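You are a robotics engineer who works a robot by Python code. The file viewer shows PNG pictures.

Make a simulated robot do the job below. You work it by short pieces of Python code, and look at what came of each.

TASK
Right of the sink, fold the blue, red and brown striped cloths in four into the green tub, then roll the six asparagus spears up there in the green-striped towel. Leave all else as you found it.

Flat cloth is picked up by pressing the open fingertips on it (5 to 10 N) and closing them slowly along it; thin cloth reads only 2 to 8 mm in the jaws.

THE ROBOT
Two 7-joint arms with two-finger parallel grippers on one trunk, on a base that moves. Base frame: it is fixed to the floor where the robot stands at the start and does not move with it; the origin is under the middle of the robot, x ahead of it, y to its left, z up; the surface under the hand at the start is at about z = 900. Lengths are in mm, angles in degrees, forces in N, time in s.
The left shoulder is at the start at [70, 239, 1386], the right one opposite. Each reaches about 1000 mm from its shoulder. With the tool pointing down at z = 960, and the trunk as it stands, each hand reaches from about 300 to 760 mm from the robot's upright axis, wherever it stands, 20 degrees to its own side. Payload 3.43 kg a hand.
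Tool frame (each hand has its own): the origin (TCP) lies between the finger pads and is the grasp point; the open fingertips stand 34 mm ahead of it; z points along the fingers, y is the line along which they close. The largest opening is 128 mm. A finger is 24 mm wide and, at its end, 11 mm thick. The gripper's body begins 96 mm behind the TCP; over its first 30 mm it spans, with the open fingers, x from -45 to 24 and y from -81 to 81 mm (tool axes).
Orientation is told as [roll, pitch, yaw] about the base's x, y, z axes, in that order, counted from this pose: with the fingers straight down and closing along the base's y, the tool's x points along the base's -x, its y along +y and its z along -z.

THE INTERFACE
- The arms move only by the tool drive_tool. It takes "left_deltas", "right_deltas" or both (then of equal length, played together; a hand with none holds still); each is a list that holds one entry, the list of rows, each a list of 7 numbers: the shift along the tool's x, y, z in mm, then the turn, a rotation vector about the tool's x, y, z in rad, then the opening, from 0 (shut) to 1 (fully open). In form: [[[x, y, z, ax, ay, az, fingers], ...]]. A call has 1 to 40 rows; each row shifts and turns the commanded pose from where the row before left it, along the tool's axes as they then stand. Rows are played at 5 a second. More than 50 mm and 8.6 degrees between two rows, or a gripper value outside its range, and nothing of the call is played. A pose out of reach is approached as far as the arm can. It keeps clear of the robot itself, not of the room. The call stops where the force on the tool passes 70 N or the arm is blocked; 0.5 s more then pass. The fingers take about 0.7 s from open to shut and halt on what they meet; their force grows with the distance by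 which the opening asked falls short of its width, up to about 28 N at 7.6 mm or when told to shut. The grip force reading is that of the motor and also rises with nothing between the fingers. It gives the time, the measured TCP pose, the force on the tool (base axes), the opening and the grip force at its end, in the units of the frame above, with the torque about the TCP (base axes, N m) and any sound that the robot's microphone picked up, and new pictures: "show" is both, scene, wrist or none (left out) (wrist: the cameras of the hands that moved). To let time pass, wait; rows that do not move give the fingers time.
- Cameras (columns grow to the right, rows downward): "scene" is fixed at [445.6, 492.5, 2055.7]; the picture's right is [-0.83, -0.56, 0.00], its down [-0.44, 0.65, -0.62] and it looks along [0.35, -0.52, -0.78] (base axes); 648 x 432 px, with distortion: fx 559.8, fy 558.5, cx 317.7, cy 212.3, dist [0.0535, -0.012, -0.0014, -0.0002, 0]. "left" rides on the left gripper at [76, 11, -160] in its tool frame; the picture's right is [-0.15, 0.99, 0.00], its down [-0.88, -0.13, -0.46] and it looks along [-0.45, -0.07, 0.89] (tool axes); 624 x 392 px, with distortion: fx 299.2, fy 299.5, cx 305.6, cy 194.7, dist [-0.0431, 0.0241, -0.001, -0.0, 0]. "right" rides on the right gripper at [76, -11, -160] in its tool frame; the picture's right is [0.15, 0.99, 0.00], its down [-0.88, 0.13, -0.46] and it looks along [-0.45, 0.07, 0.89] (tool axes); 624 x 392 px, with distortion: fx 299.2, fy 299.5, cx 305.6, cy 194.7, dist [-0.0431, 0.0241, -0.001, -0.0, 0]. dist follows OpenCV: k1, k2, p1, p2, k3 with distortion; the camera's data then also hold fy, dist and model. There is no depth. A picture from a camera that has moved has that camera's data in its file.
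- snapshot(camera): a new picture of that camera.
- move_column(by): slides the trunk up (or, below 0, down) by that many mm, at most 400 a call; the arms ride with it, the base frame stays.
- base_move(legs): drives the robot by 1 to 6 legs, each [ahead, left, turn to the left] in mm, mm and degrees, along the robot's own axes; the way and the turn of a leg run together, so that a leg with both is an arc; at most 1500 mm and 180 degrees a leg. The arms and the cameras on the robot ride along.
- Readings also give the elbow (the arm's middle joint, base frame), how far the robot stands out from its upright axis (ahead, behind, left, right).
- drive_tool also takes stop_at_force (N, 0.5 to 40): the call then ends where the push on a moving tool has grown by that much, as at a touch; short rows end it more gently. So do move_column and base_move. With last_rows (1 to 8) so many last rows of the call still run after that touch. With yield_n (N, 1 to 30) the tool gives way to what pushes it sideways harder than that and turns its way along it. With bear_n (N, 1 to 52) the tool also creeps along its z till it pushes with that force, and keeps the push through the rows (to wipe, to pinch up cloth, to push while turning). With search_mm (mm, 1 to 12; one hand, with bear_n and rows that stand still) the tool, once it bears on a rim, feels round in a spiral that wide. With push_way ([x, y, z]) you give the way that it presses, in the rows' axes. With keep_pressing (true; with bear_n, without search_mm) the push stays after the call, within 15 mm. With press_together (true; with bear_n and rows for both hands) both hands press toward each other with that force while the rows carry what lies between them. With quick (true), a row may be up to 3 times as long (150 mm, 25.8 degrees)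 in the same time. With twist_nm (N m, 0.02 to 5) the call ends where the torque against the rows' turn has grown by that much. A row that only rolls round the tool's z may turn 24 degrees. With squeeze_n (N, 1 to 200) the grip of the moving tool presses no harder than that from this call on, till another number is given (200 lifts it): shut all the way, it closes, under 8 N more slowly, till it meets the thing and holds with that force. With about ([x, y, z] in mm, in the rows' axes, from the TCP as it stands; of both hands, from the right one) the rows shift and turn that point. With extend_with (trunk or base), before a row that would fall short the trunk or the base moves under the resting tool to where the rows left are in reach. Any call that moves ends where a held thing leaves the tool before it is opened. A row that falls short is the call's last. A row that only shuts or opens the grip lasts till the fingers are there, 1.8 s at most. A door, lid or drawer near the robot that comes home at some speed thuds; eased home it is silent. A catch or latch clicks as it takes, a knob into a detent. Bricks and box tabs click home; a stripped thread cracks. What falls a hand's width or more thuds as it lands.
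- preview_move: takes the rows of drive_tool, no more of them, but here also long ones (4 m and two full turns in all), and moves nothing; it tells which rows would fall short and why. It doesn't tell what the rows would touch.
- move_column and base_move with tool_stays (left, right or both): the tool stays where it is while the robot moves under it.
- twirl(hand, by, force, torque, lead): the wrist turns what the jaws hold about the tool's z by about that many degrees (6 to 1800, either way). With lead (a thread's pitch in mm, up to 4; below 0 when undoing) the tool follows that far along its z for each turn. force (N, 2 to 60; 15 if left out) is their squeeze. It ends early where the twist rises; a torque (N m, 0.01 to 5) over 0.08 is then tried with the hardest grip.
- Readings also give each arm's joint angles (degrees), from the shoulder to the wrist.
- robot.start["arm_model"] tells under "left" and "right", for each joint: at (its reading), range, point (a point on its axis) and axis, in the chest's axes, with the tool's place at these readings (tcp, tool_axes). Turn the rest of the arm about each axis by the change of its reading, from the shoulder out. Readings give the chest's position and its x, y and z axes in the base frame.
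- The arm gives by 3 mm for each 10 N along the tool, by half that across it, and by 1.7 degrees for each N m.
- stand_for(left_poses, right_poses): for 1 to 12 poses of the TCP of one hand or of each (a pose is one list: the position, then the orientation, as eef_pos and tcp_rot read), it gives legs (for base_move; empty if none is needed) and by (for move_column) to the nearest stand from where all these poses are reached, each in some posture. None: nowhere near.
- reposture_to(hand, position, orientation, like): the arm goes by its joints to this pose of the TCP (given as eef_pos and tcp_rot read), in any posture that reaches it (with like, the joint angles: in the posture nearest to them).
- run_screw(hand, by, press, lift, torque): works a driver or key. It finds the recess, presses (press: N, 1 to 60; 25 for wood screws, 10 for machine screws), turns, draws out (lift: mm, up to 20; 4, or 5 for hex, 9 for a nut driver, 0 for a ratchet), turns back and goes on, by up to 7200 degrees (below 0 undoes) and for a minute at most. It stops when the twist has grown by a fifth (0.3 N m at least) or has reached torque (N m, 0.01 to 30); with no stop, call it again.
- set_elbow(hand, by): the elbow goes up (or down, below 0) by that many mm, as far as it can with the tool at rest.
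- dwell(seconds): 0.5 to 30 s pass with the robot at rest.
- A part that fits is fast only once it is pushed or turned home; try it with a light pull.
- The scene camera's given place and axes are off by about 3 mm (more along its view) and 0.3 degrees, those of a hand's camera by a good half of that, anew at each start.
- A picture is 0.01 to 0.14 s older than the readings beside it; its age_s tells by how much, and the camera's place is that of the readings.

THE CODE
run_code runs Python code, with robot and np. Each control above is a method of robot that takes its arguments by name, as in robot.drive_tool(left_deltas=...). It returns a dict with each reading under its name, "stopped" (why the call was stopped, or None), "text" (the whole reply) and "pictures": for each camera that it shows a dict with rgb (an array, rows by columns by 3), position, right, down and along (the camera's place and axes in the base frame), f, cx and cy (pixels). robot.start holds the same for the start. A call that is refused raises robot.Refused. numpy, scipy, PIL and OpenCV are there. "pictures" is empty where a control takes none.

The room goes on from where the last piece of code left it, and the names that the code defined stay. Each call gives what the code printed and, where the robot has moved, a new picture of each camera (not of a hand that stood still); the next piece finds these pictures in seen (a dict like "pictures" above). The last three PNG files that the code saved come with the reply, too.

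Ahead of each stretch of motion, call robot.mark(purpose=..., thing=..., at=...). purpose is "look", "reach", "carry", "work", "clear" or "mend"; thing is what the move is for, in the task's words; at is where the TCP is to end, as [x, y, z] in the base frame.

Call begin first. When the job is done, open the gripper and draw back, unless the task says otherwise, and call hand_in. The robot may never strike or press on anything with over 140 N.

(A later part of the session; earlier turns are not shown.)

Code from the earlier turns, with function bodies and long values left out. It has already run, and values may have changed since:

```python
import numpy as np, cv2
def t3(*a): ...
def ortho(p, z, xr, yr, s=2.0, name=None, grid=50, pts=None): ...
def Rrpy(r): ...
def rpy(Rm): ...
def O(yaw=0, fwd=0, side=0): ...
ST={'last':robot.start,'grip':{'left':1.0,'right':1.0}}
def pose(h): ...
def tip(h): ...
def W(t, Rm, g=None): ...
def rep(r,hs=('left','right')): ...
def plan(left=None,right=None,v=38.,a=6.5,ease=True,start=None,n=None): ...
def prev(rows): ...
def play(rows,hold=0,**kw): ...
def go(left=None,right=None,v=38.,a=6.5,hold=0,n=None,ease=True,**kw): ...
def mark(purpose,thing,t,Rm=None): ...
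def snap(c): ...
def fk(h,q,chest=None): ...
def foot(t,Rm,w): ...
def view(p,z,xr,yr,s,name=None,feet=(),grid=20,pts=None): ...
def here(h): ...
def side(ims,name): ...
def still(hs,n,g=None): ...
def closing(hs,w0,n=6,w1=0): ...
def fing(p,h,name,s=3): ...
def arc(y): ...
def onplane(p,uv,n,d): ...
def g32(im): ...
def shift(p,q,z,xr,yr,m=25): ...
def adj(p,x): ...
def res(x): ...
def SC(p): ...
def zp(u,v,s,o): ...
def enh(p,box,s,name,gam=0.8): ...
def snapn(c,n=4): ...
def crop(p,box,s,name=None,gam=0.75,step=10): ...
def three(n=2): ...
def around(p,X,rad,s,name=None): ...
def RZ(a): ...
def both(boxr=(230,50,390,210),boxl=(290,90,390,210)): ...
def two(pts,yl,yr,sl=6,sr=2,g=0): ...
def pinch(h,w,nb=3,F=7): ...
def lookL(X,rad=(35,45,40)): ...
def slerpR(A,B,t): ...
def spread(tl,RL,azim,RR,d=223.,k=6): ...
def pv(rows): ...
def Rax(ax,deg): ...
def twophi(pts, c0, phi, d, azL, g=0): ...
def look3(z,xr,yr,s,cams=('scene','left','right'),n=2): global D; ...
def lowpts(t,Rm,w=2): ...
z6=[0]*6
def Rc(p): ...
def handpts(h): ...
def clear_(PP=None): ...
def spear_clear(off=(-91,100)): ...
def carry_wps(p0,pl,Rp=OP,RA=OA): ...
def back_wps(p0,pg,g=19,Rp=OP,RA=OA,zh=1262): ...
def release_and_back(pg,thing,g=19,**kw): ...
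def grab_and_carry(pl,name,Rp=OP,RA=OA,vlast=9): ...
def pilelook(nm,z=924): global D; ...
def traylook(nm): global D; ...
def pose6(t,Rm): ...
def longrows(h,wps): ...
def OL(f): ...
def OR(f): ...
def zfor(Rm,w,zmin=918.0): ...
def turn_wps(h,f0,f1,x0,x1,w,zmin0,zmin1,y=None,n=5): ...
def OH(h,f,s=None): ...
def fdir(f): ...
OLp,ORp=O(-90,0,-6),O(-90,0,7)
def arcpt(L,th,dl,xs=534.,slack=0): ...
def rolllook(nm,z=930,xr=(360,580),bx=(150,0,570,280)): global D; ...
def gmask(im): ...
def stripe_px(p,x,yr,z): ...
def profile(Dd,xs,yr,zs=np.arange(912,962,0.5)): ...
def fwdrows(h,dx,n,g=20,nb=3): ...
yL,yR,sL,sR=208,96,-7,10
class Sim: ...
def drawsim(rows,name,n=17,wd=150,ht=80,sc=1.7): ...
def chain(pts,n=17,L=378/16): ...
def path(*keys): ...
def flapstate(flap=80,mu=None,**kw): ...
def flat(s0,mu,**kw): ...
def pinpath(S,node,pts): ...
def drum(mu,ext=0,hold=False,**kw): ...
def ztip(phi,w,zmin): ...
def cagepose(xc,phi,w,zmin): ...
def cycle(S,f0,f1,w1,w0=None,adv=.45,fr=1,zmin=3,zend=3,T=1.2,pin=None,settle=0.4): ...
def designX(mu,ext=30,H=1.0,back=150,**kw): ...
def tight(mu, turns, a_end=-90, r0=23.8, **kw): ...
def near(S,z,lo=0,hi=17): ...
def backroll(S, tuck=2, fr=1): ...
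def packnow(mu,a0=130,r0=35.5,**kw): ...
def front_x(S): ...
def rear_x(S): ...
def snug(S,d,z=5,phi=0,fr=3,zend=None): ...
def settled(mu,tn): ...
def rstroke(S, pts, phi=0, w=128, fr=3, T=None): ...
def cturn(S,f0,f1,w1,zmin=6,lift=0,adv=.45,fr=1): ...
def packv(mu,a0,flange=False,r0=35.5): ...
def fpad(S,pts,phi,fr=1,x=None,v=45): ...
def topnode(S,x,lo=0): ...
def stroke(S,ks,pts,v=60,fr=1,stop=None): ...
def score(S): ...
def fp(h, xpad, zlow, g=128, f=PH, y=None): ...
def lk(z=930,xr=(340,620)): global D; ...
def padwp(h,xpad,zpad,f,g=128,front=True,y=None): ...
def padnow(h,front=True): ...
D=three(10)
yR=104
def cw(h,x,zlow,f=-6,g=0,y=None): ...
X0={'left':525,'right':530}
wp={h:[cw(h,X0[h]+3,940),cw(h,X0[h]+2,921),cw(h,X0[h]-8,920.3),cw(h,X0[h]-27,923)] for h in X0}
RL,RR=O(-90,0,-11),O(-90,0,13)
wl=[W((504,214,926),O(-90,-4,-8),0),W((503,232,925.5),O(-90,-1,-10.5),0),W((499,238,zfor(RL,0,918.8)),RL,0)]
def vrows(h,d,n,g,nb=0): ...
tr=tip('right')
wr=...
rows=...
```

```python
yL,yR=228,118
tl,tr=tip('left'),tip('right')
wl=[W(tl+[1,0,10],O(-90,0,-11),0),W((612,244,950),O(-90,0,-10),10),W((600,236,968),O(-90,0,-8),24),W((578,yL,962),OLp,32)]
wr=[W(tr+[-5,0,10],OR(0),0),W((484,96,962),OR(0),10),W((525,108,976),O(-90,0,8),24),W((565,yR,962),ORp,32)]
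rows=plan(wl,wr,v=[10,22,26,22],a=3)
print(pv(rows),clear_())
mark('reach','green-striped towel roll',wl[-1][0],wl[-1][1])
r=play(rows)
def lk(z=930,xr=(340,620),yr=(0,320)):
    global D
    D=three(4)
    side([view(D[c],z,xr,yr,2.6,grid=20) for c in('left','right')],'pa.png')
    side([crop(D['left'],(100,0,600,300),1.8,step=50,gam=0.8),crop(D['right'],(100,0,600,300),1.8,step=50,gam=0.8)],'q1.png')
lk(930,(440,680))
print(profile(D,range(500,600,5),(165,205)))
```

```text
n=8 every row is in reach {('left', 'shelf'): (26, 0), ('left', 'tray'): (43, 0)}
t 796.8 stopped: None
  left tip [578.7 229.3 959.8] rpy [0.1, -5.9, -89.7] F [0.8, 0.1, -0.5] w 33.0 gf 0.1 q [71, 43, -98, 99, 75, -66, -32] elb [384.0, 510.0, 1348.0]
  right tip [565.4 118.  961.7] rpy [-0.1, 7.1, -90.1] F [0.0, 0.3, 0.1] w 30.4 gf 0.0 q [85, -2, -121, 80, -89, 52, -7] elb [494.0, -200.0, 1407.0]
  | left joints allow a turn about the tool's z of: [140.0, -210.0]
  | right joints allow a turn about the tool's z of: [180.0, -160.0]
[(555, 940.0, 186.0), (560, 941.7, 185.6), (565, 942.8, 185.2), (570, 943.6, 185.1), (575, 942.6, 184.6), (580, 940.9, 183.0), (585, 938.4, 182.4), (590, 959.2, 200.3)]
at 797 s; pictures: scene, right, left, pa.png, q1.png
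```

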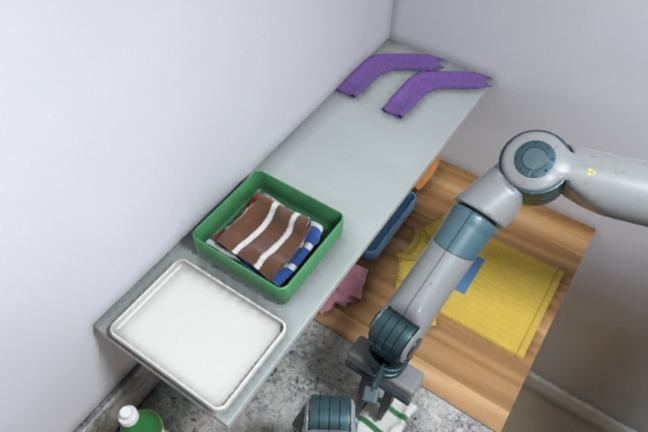

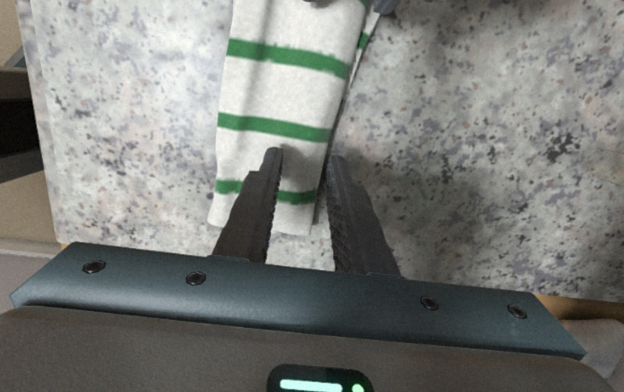

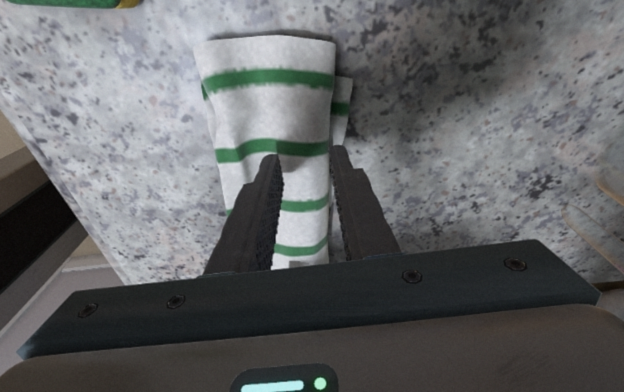

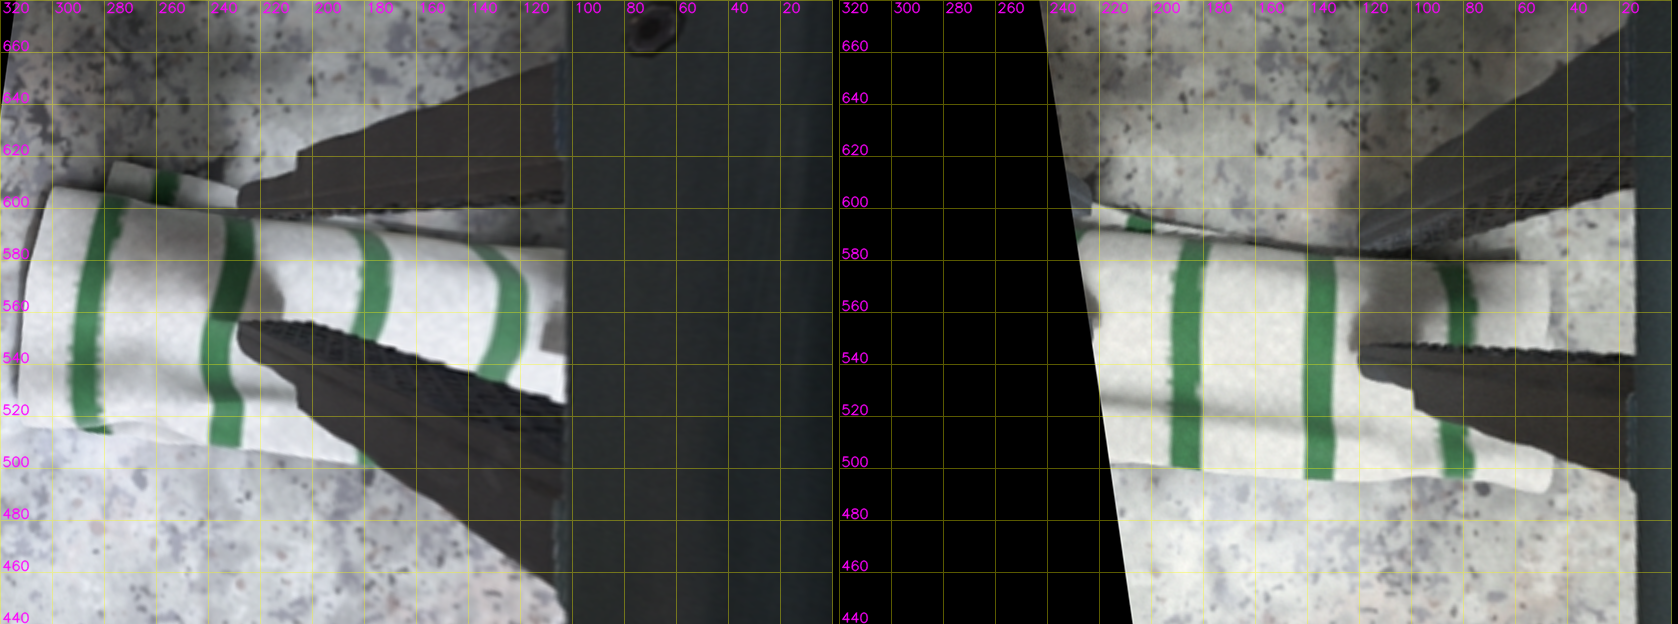

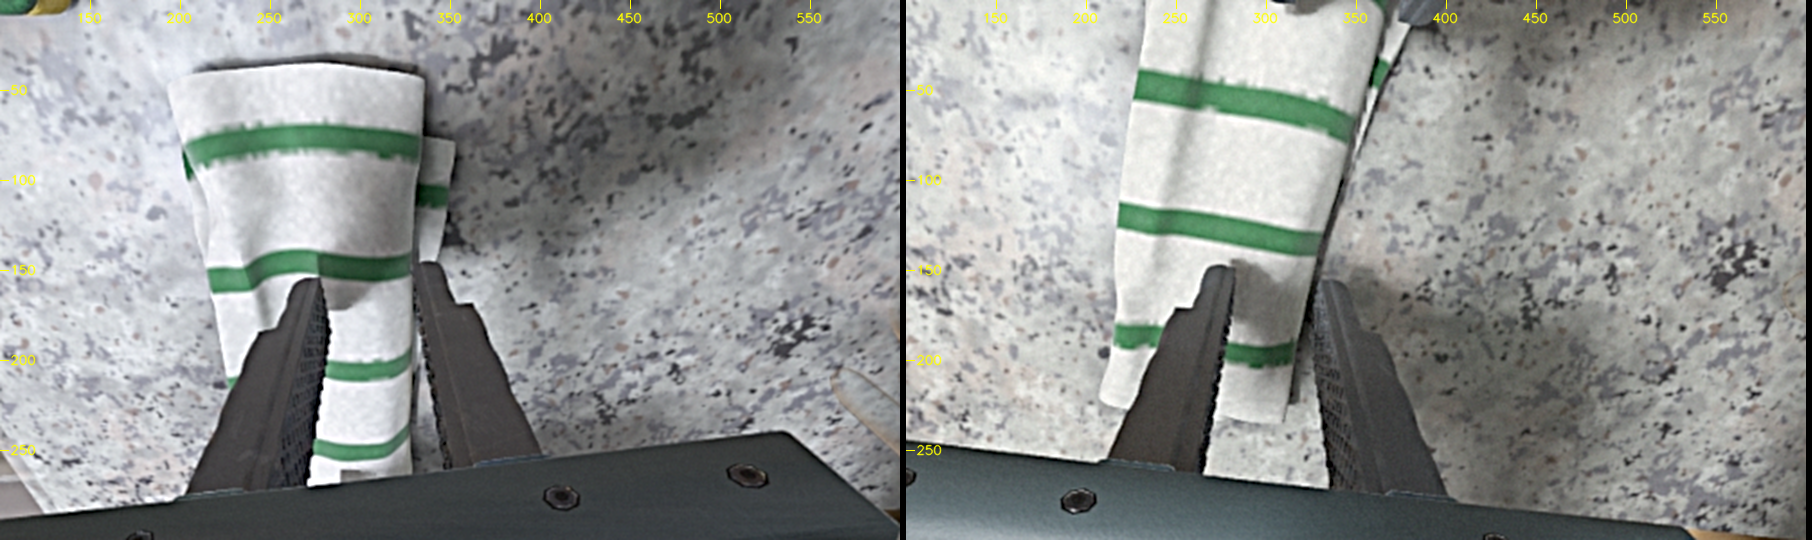

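```python
wl=[W((566,yL,950),OLp,27)];wr=[W((555,yR,950),ORp,27)]
rows=plan(wl,wr,v=8,a=3)
mark('reach','green-striped towel roll',(566,yL,940),OLp)
r=play(rows)
seq=[z6+[27/128]]*5
r=play({'left':seq,'right':seq},bear_n=5,squeeze_n=11)
seq=[z6+[16/128],z6+[0.]]
mark('work','green-striped towel roll',tip('left'),OLp)
r=play({'left':seq,'right':seq},bear_n=5)
lk(930,(440,680))
```

```text
t 798.0 stopped: None
  left tip [565.8 227.5 949.7] rpy [0.0, -6.0, -90.2] F [0.8, -0.3, -0.4] w 27.0 gf 0.0 q [70, 44, -99, 100, 74, -66, -31] elb [379.0, 513.0, 1342.0]
  right tip [555.3 118.3 949.3] rpy [0.1, 6.6, -90.0] F [1.2, 0.6, 0.1] w 27.3 gf 0.0 q [84, -2, -122, 81, -91, 51, -5] elb [493.0, -196.0, 1400.0]
  | left joints allow a turn about the tool's z of: [140.0, -210.0]
  | right joints allow a turn about the tool's z of: [180.0, -160.0]
t 799.7 stopped: None
  left tip [566.4 226.6 943.2] rpy [0.1, -6.0, -90.3] F [1.1, 0.0, 1.9] w 27.3 gf 0.2 q [69, 44, -99, 99, 73, -65, -31] elb [380.0, 511.0, 1338.0]
  right tip [555.1 119.1 940.9] rpy [0.1, 6.6, -90.0] F [0.5, 0.4, 0.6] w 26.5 gf 0.3 q [83, -2, -122, 80, -91, 51, -5] elb [492.0, -193.0, 1394.0]
  | left_mean force: [0.81, -0.42, 1.38]
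  | right_mean force: [0.67, 0.64, 0.42]
  | left joints allow a turn about the tool's z of: [140.0, -210.0]
  | right joints allow a turn about the tool's z of: [180.0, -160.0]
t 804.0 stopped: None
  left tip [565.8 226.  934.5] rpy [0.2, -6.0, -90.0] F [-0.4, 0.4, 4.4] w 2.1 gf 12.0 q [68, 43, -99, 98, 73, -64, -31] elb [379.0, 508.0, 1332.0]
  right tip [554.6 120.2 935.6] rpy [-0.1, 6.7, -90.1] F [-0.5, 1.3, 5.0] w 11.4 gf 9.3 q [82, -3, -122, 79, -91, 51, -6] elb [491.0, -192.0, 1388.0]
  | left_mean force: [0.12, 0.17, 2.79]
  | right_mean force: [0.25, 0.68, 4.49]
  | left joints allow a turn about the tool's z of: [140.0, -210.0]
  | right joints allow a turn about the tool's z of: [180.0, -160.0]
at 804 s; pictures: scene, right, left, pa.png, q1.png
```

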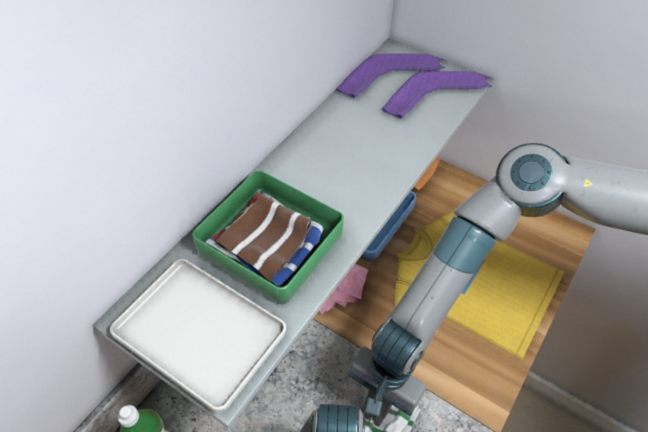

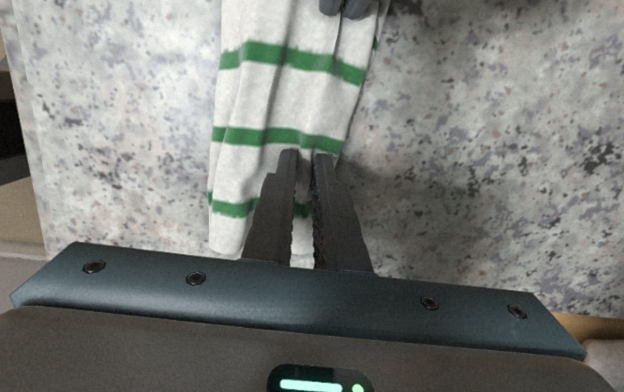

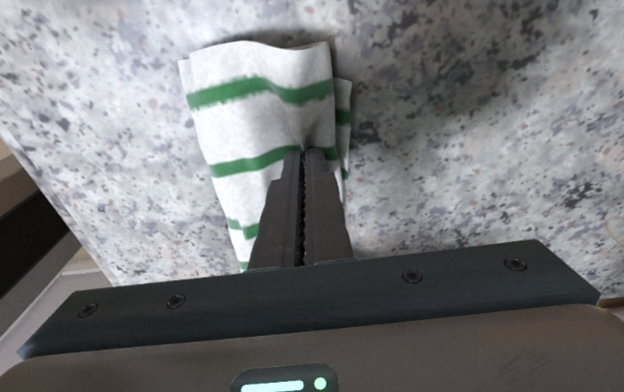

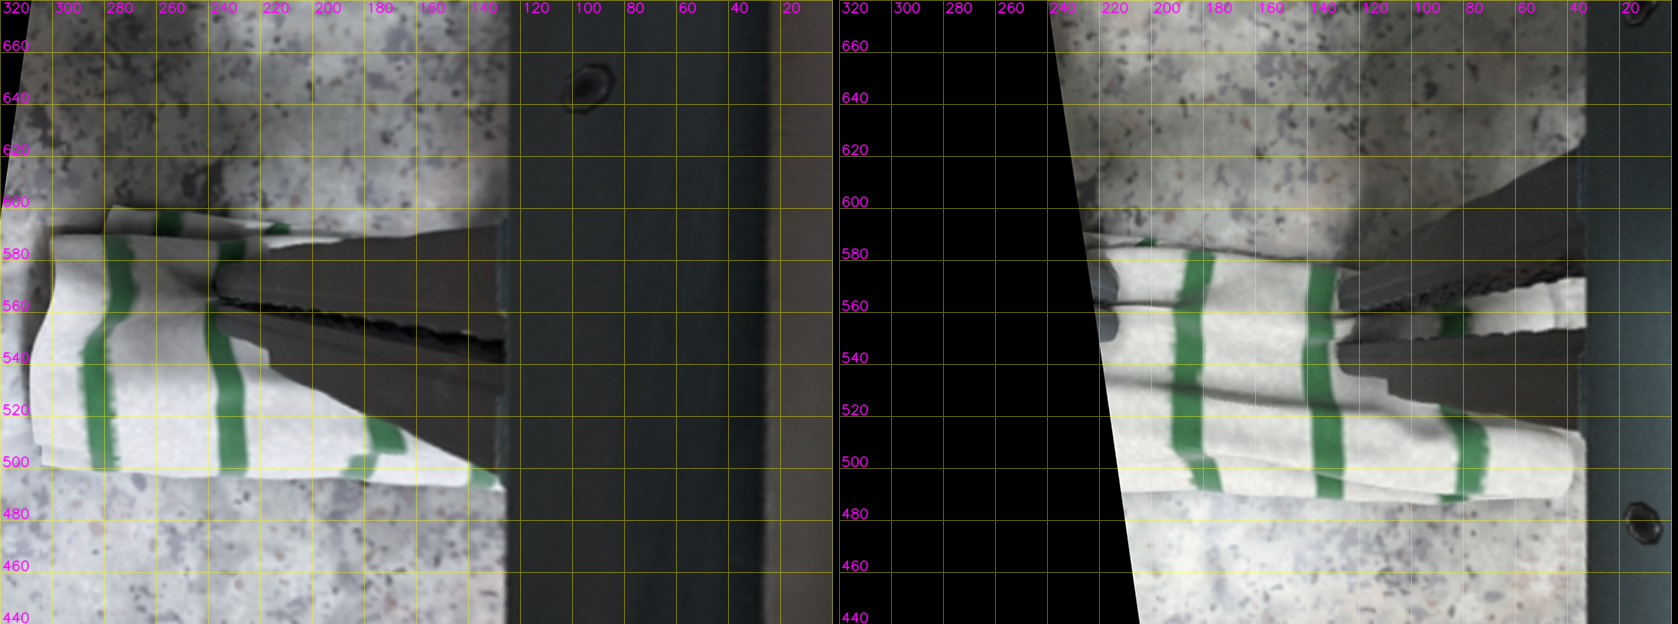

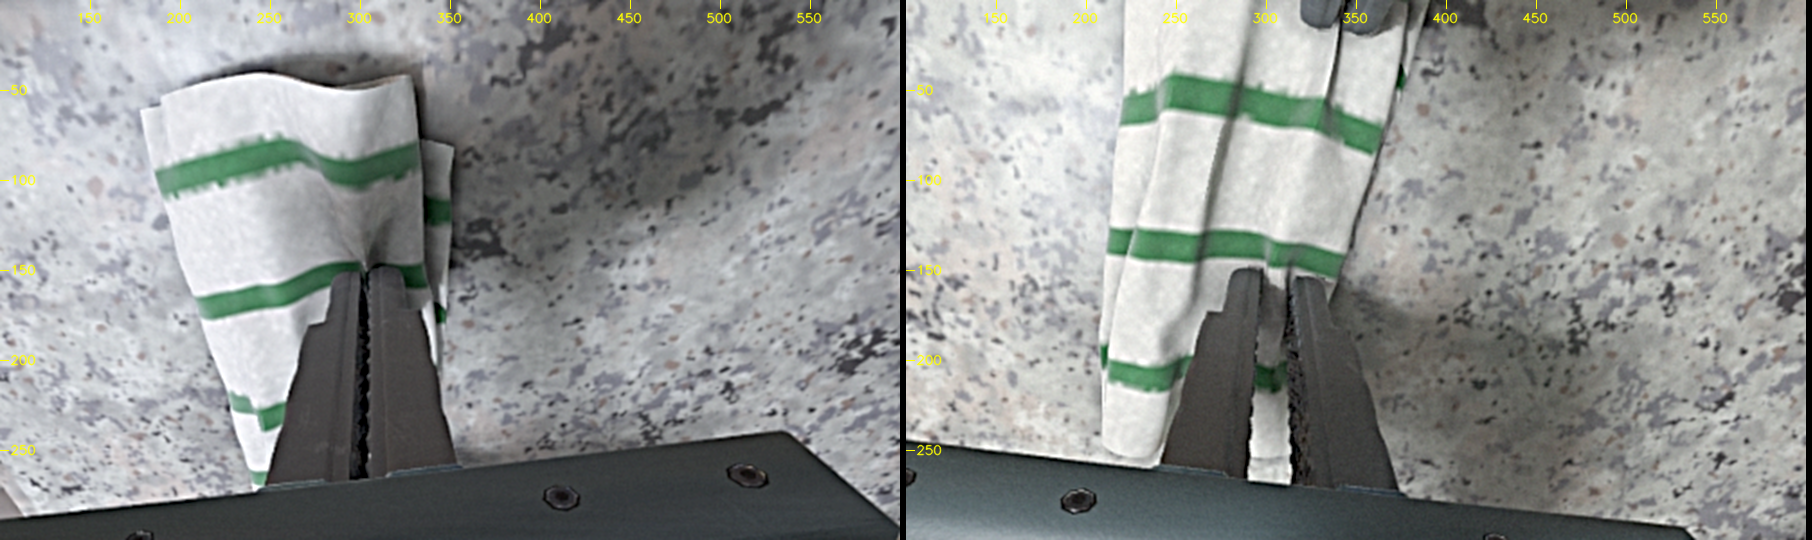

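```python
tl,tr=tip('left'),tip('right')
pts=[(-6,5),(-24,12)]
wl=[W(tl+[a,0,b],OLp) for a,b in pts];wr=[W(tr+[a,0,b],ORp) for a,b in pts]
rows=plan(wl,wr,v=7,a=3)
mark('work','green-striped towel roll',tl+[-90,0,15],OLp)
r=play(rows)
lk(930,(420,660))
```

```text
t 805.6 stopped: None
  left tip [542.  225.9 944.7] rpy [0.1, -6.1, -90.1] F [0.7, -0.3, 0.2] w 2.1 gf 11.3 q [68, 45, -99, 104, 71, -66, -27] elb [370.0, 521.0, 1337.0]
  right tip [531.3 119.4 945.4] rpy [0.3, 6.9, -89.7] F [1.3, 0.4, -0.8] w 2.1 gf 12.2 q [84, -2, -123, 85, -94, 50, 0] elb [493.0, -197.0, 1400.0]
  | left joints allow a turn about the tool's z of: [150.0, -210.0]
  | right joints allow a turn about the tool's z of: [170.0, -170.0]
at 806 s; pictures: scene, right, left, pa.png, q1.png
```

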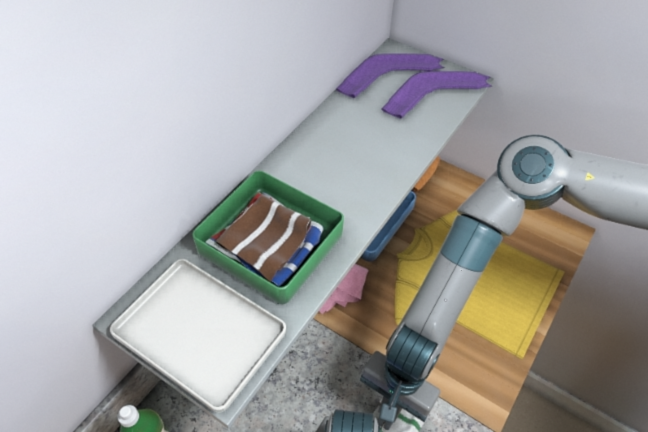

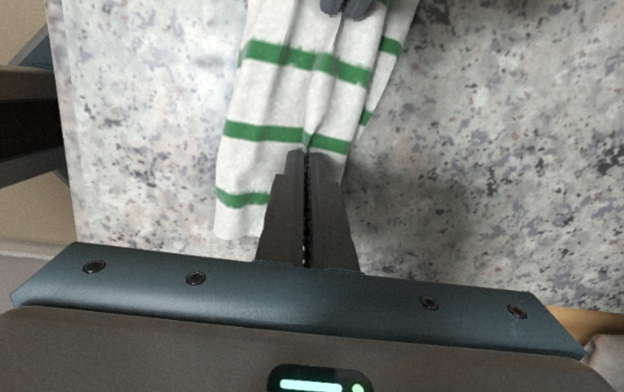

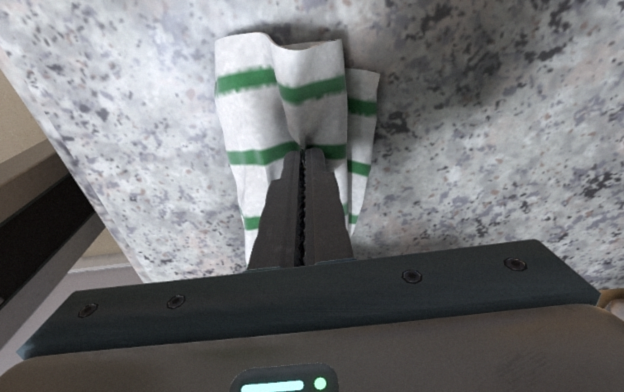

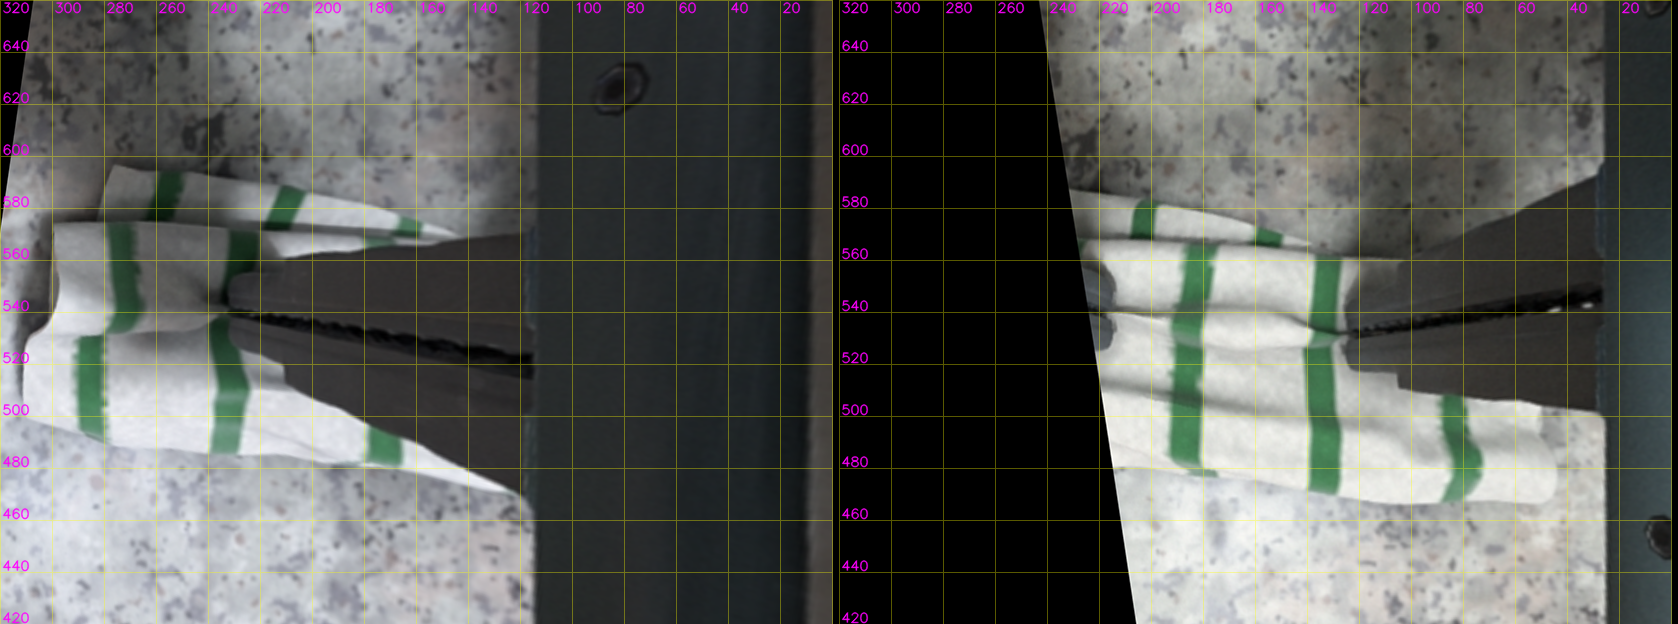

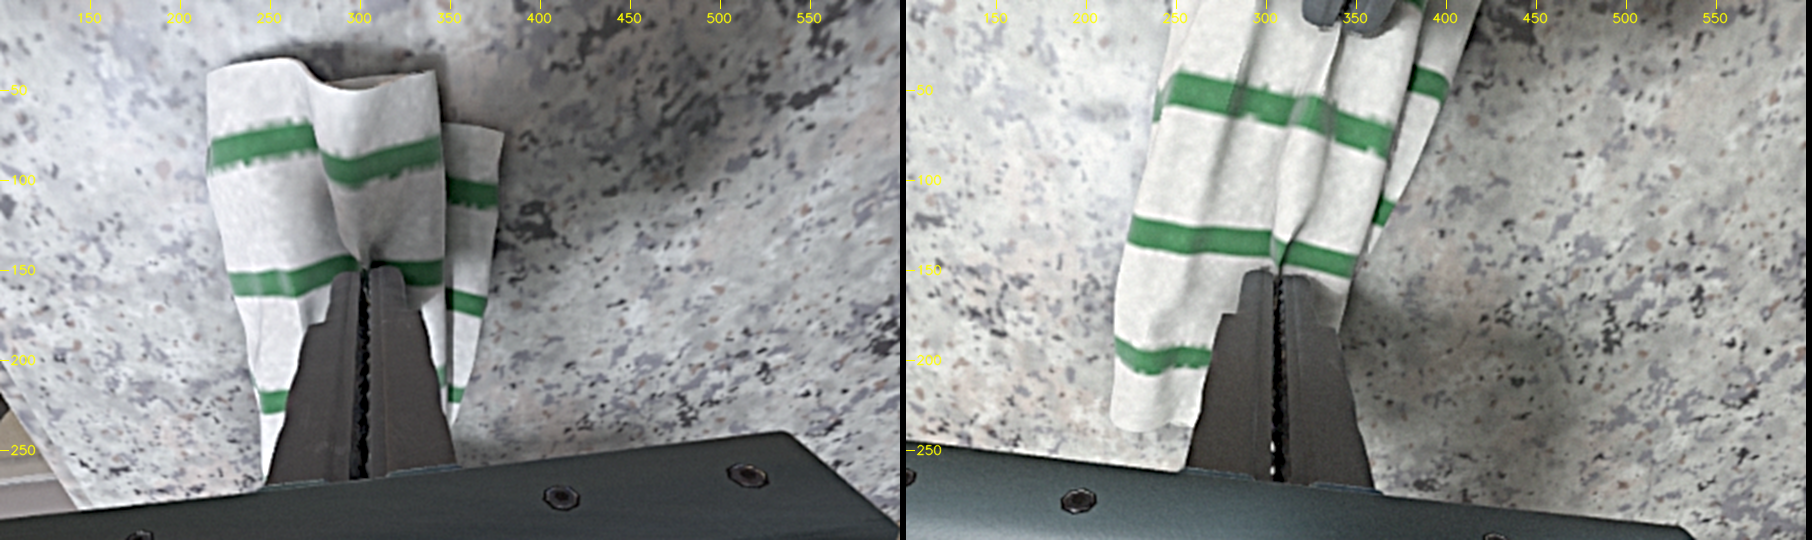

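```python
tl,tr=tip('left'),tip('right')
pts=[(-20,6),(-42,7),(-60,3)]
wl=[W(tl+[a*0.95,0,b],OLp) for a,b in pts];wr=[W(tr+[a*1.05,0,b],ORp) for a,b in pts]
rows=plan(wl,wr,v=10,a=3)
r=play(rows)
lk(920,(400,640))
```

```text
t 807.7 stopped: None
  left tip [484.6 226.2 947.7] rpy [0.1, -6.1, -90.0] F [0.6, -0.8, 0.0] w 2.1 gf 11.7 q [66, 49, -99, 114, 65, -67, -20] elb [347.0, 542.0, 1333.0]
  right tip [468.2 119.9 948.8] rpy [0.0, 7.2, -90.2] F [0.9, 1.1, -0.2] w 2.1 gf 12.2 q [85, -2, -124, 96, -102, 50, 14] elb [494.0, -197.0, 1405.0]
  | left joints allow a turn about the tool's z of: [160.0, -200.0]
  | right joints allow a turn about the tool's z of: [200.0, -180.0]
at 808 s; pictures: scene, right, left, pa.png, q1.png
```

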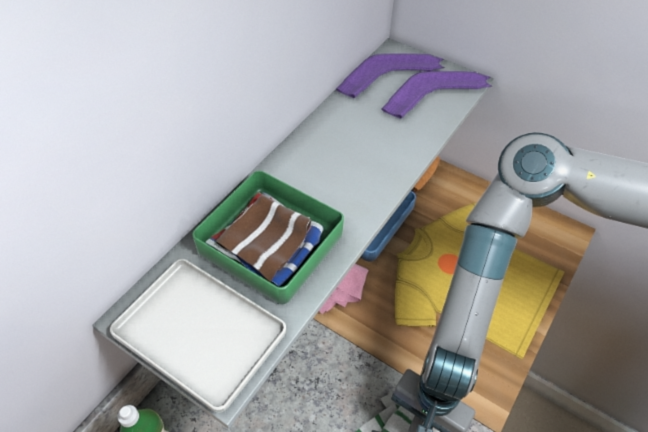

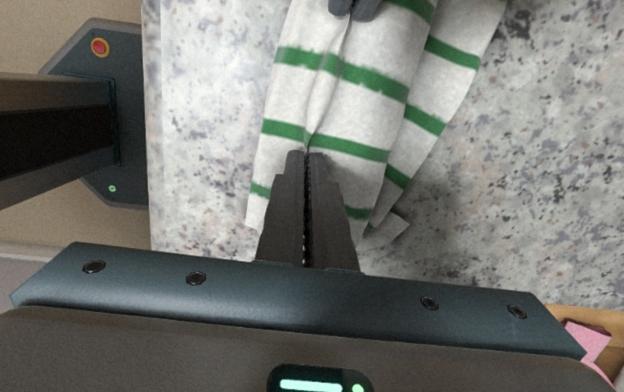

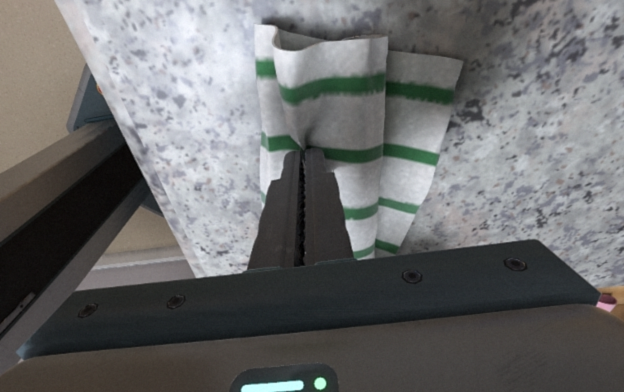

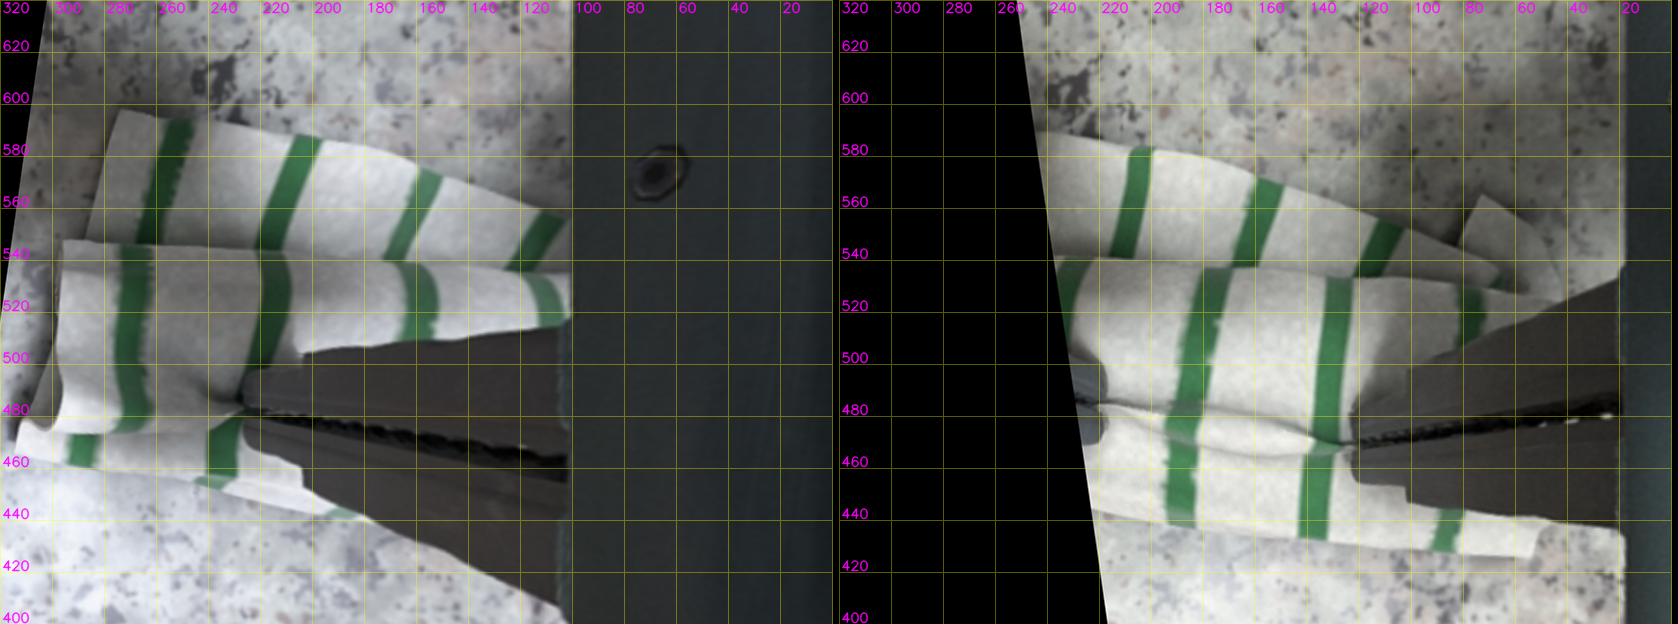

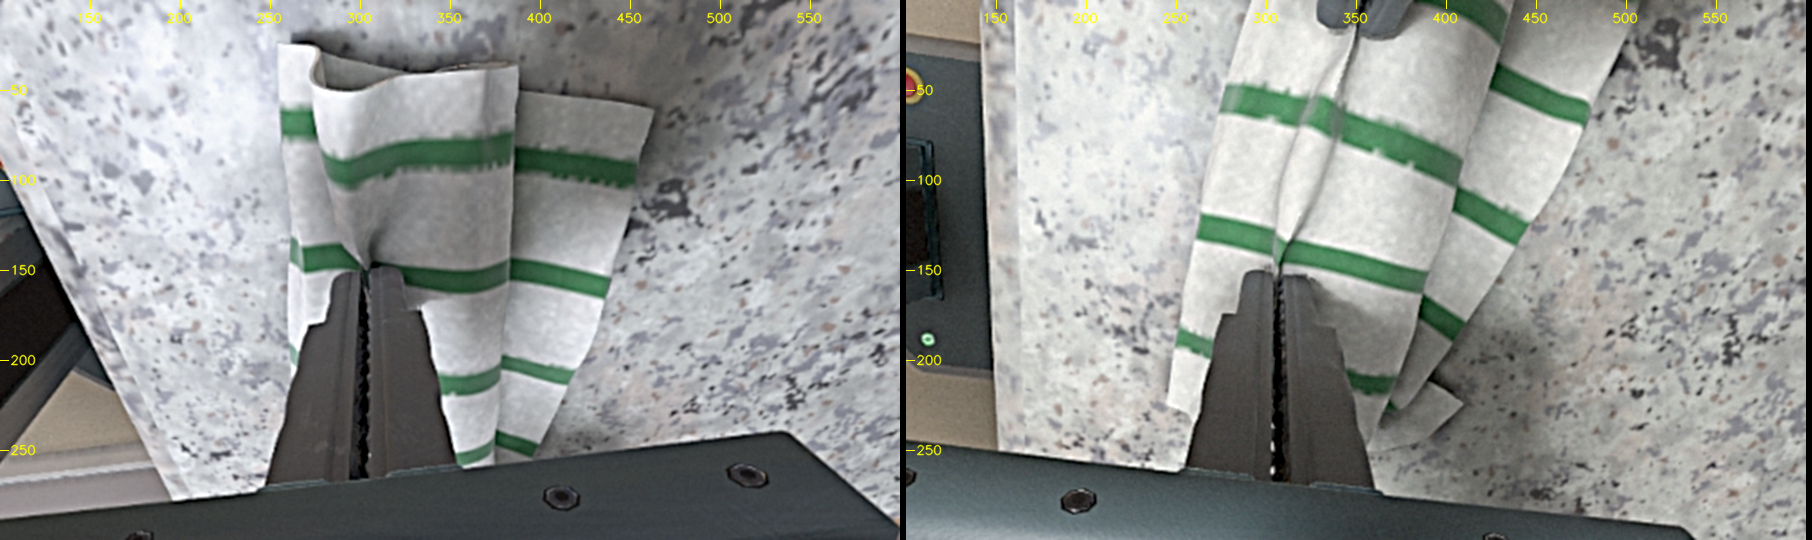

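```python
sL,sR=-9,11;yL,yR=235,140
tl=tip('left')
wl=[W(tl+[0,0,1],OLp,15),W(tl+[3,2,24],O(-90,-2,-7),18),W((535,yL,974),OL(-7),0),W((559,yL,948),OL(-10),0),cw('left',558,926,-10),cw('left',556,920,-10)]
rows=plan(wl,None,v=[1,13,24,22,14,8],a=3)
print(pv(rows),clear_())
mark('work','green-striped towel',wl[-1][0],wl[-1][1])
r=play(rows,squeeze_n=200)
r=play({'left':[z6+[0.]]*4},bear_n=5)
tr=tip('right')
wr=[W(tr+[0,0,1],ORp,15),W(tr+[3,2,24],O(-90,-2,8),18),W((522,yR-4,975),OR(-7),0),W((553,yR,952),OR(-10),0)]
rows=plan(None,wr,v=[1,13,24,22],a=3)
print(pv(rows),clear_())
mark('work','green-striped towel',(546,yR,922),wr[-1][1])
r=play(rows)
lk(920,(400,640))
```

```text
n=10 every row is in reach {('left', 'shelf'): (33, 8), ('left', 'tray'): (43, 9)}
t 810.3 stopped: None
  left tip [556.6 234.3 924.1] rpy [-10.4, -8.8, -90.0] F [0.1, -0.4, -0.4] w 0.0 gf 22.0 q [68, 41, -97, 89, 87, -68, -44] elb [385.0, 498.0, 1324.0]
  | left joints allow a turn about the tool's z of: [120.0, -210.0]
t 811.3 stopped: None
  left tip [555.5 234.1 919.4] rpy [-10.2, -8.8, -90.0] F [1.0, 1.1, 6.7] w 0.0 gf 22.0 q [67, 41, -97, 89, 86, -68, -44] elb [385.0, 497.0, 1321.1]
  | left_mean force: [0.64, -0.03, 1.36]
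  | right_mean force: [1.37, 1.33, -0.07]
  | left joints allow a turn about the tool's z of: [120.0, -220.0]
n=9 every row is in reach {('right', 'shelf'): (39, 9)}
t 813.8 stopped: None
  right tip [552.8 139.5 951.9] rpy [-10.1, 11.1, -90.0] F [0.7, -0.4, 0.6] w 0.0 gf 15.9 q [79, -2, -114, 70, -78, 57, -23] elb [487.0, -197.0, 1365.0]
  | right joints allow a turn about the tool's z of: [210.0, -140.0]
at 814 s; pictures: scene, right, left, pa.png, q1.png
```

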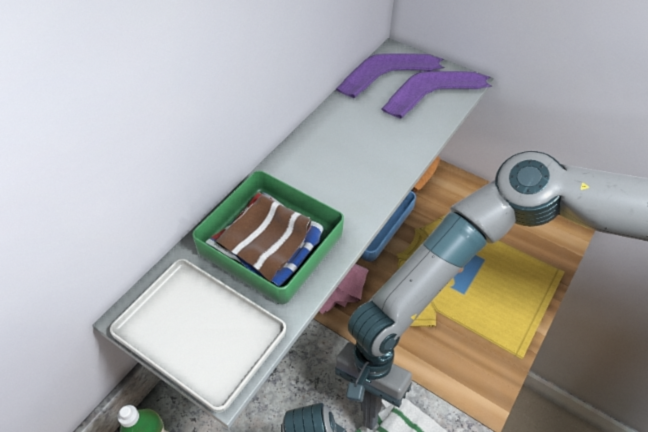

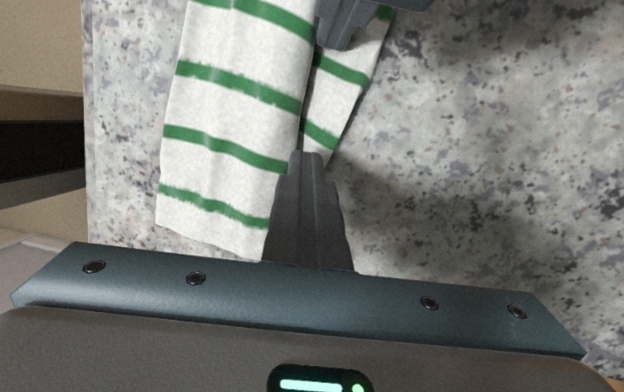

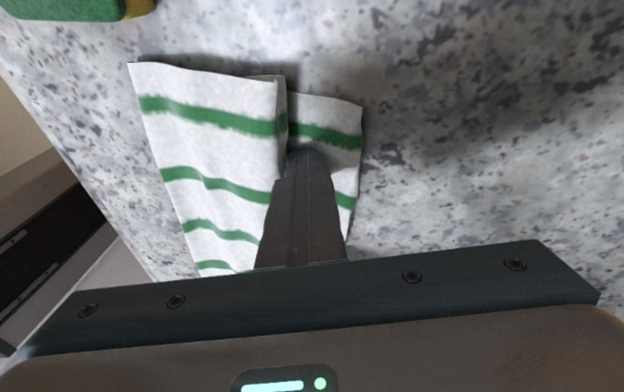

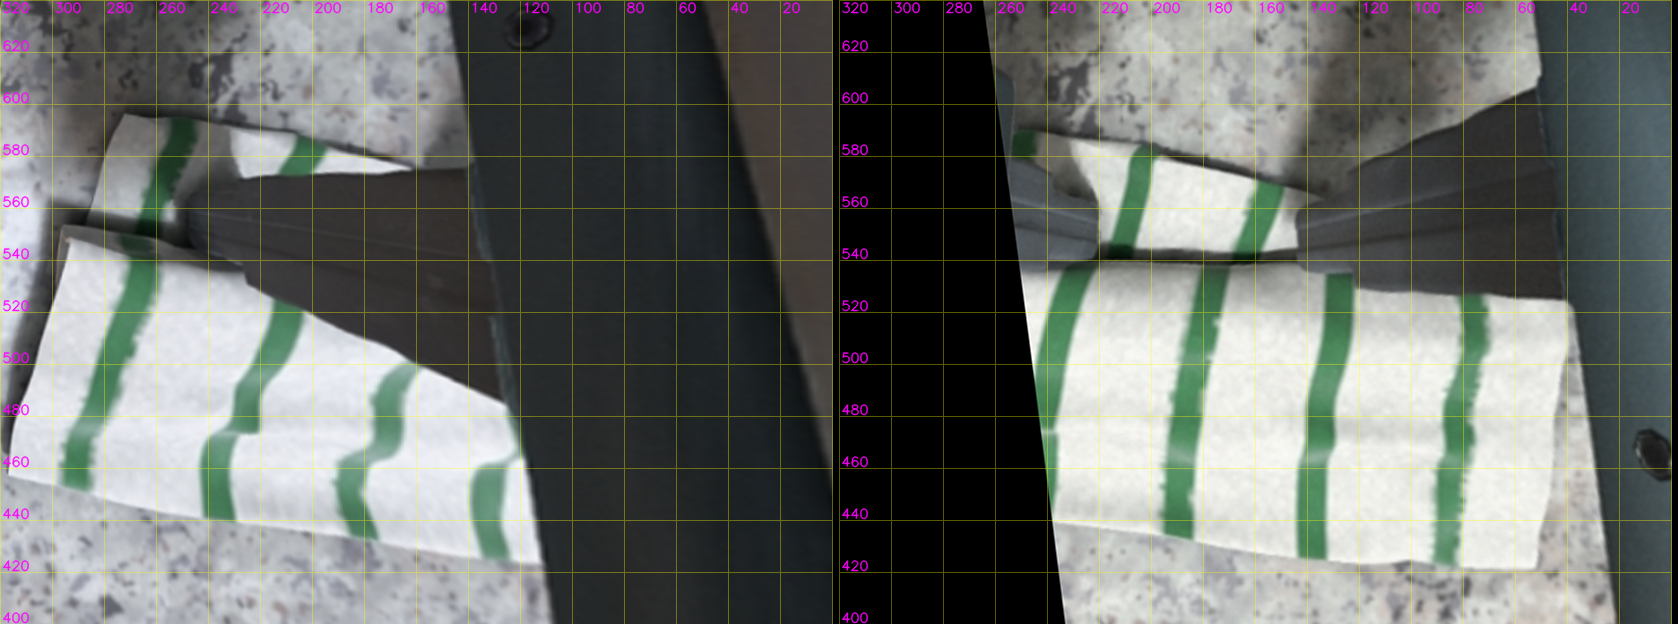

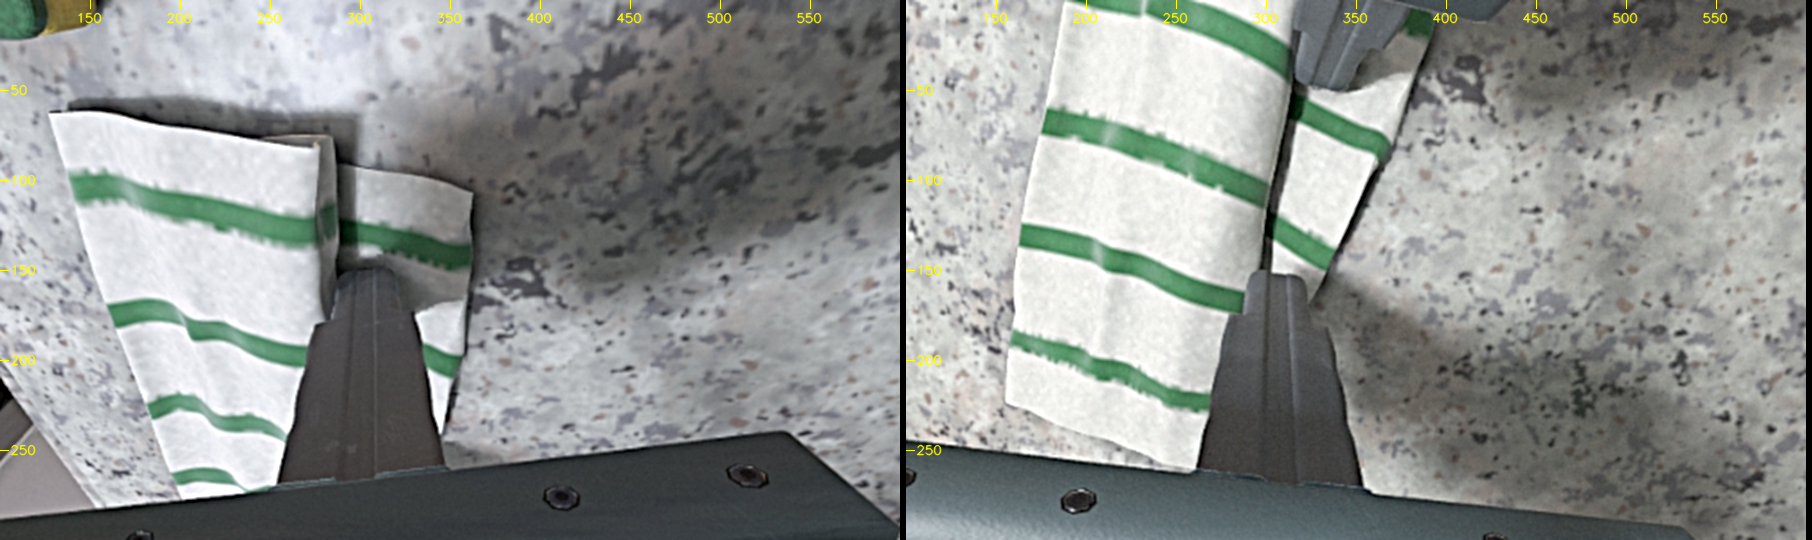

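```python
yR=146;sR=12
wr=[cw('right',552,930,-10),cw('right',549,921.5,-10),cw('right',543,920,-10)]
rows=plan(None,wr,v=[14,8,5],a=3)
print(pv(rows),clear_())
r=play(rows)
r=play({'right':[z6+[0.]]*4},bear_n=5)
def lowz(h): 
    w=ST['last'][h+'_grip_width'];return tip(h)[2]-zfor(pose(h)[1],w,0)
print(lowz('left'),lowz('right'))
lk(920,(400,640))
```

```text
n=6 every row is in reach {('right', 'shelf'): (38, 0)}
t 815.5 stopped: None
  right tip [543.4 147.1 924.3] rpy [-9.7, 12.0, -89.8] F [1.9, 0.0, 0.2] w 0.0 gf 15.0 q [76, -3, -115, 69, -80, 54, -23] elb [482.0, -191.0, 1345.0]
  | right joints allow a turn about the tool's z of: [210.0, -140.0]
t 816.5 stopped: None
  right tip [542.4 147.3 920.2] rpy [-9.7, 11.9, -89.9] F [1.8, -1.3, 1.5] w 0.0 gf 15.0 q [76, -3, -115, 69, -80, 54, -23] elb [481.0, -190.0, 1342.0]
  | left_mean force: [0.55, 0.96, 7.32]
  | right_mean force: [1.87, -0.46, 0.61]
  | right joints allow a turn about the tool's z of: [210.0, -140.0]
915.6900691051791 915.9183278463752
at 817 s; pictures: scene, right, pa.png, q1.png
```

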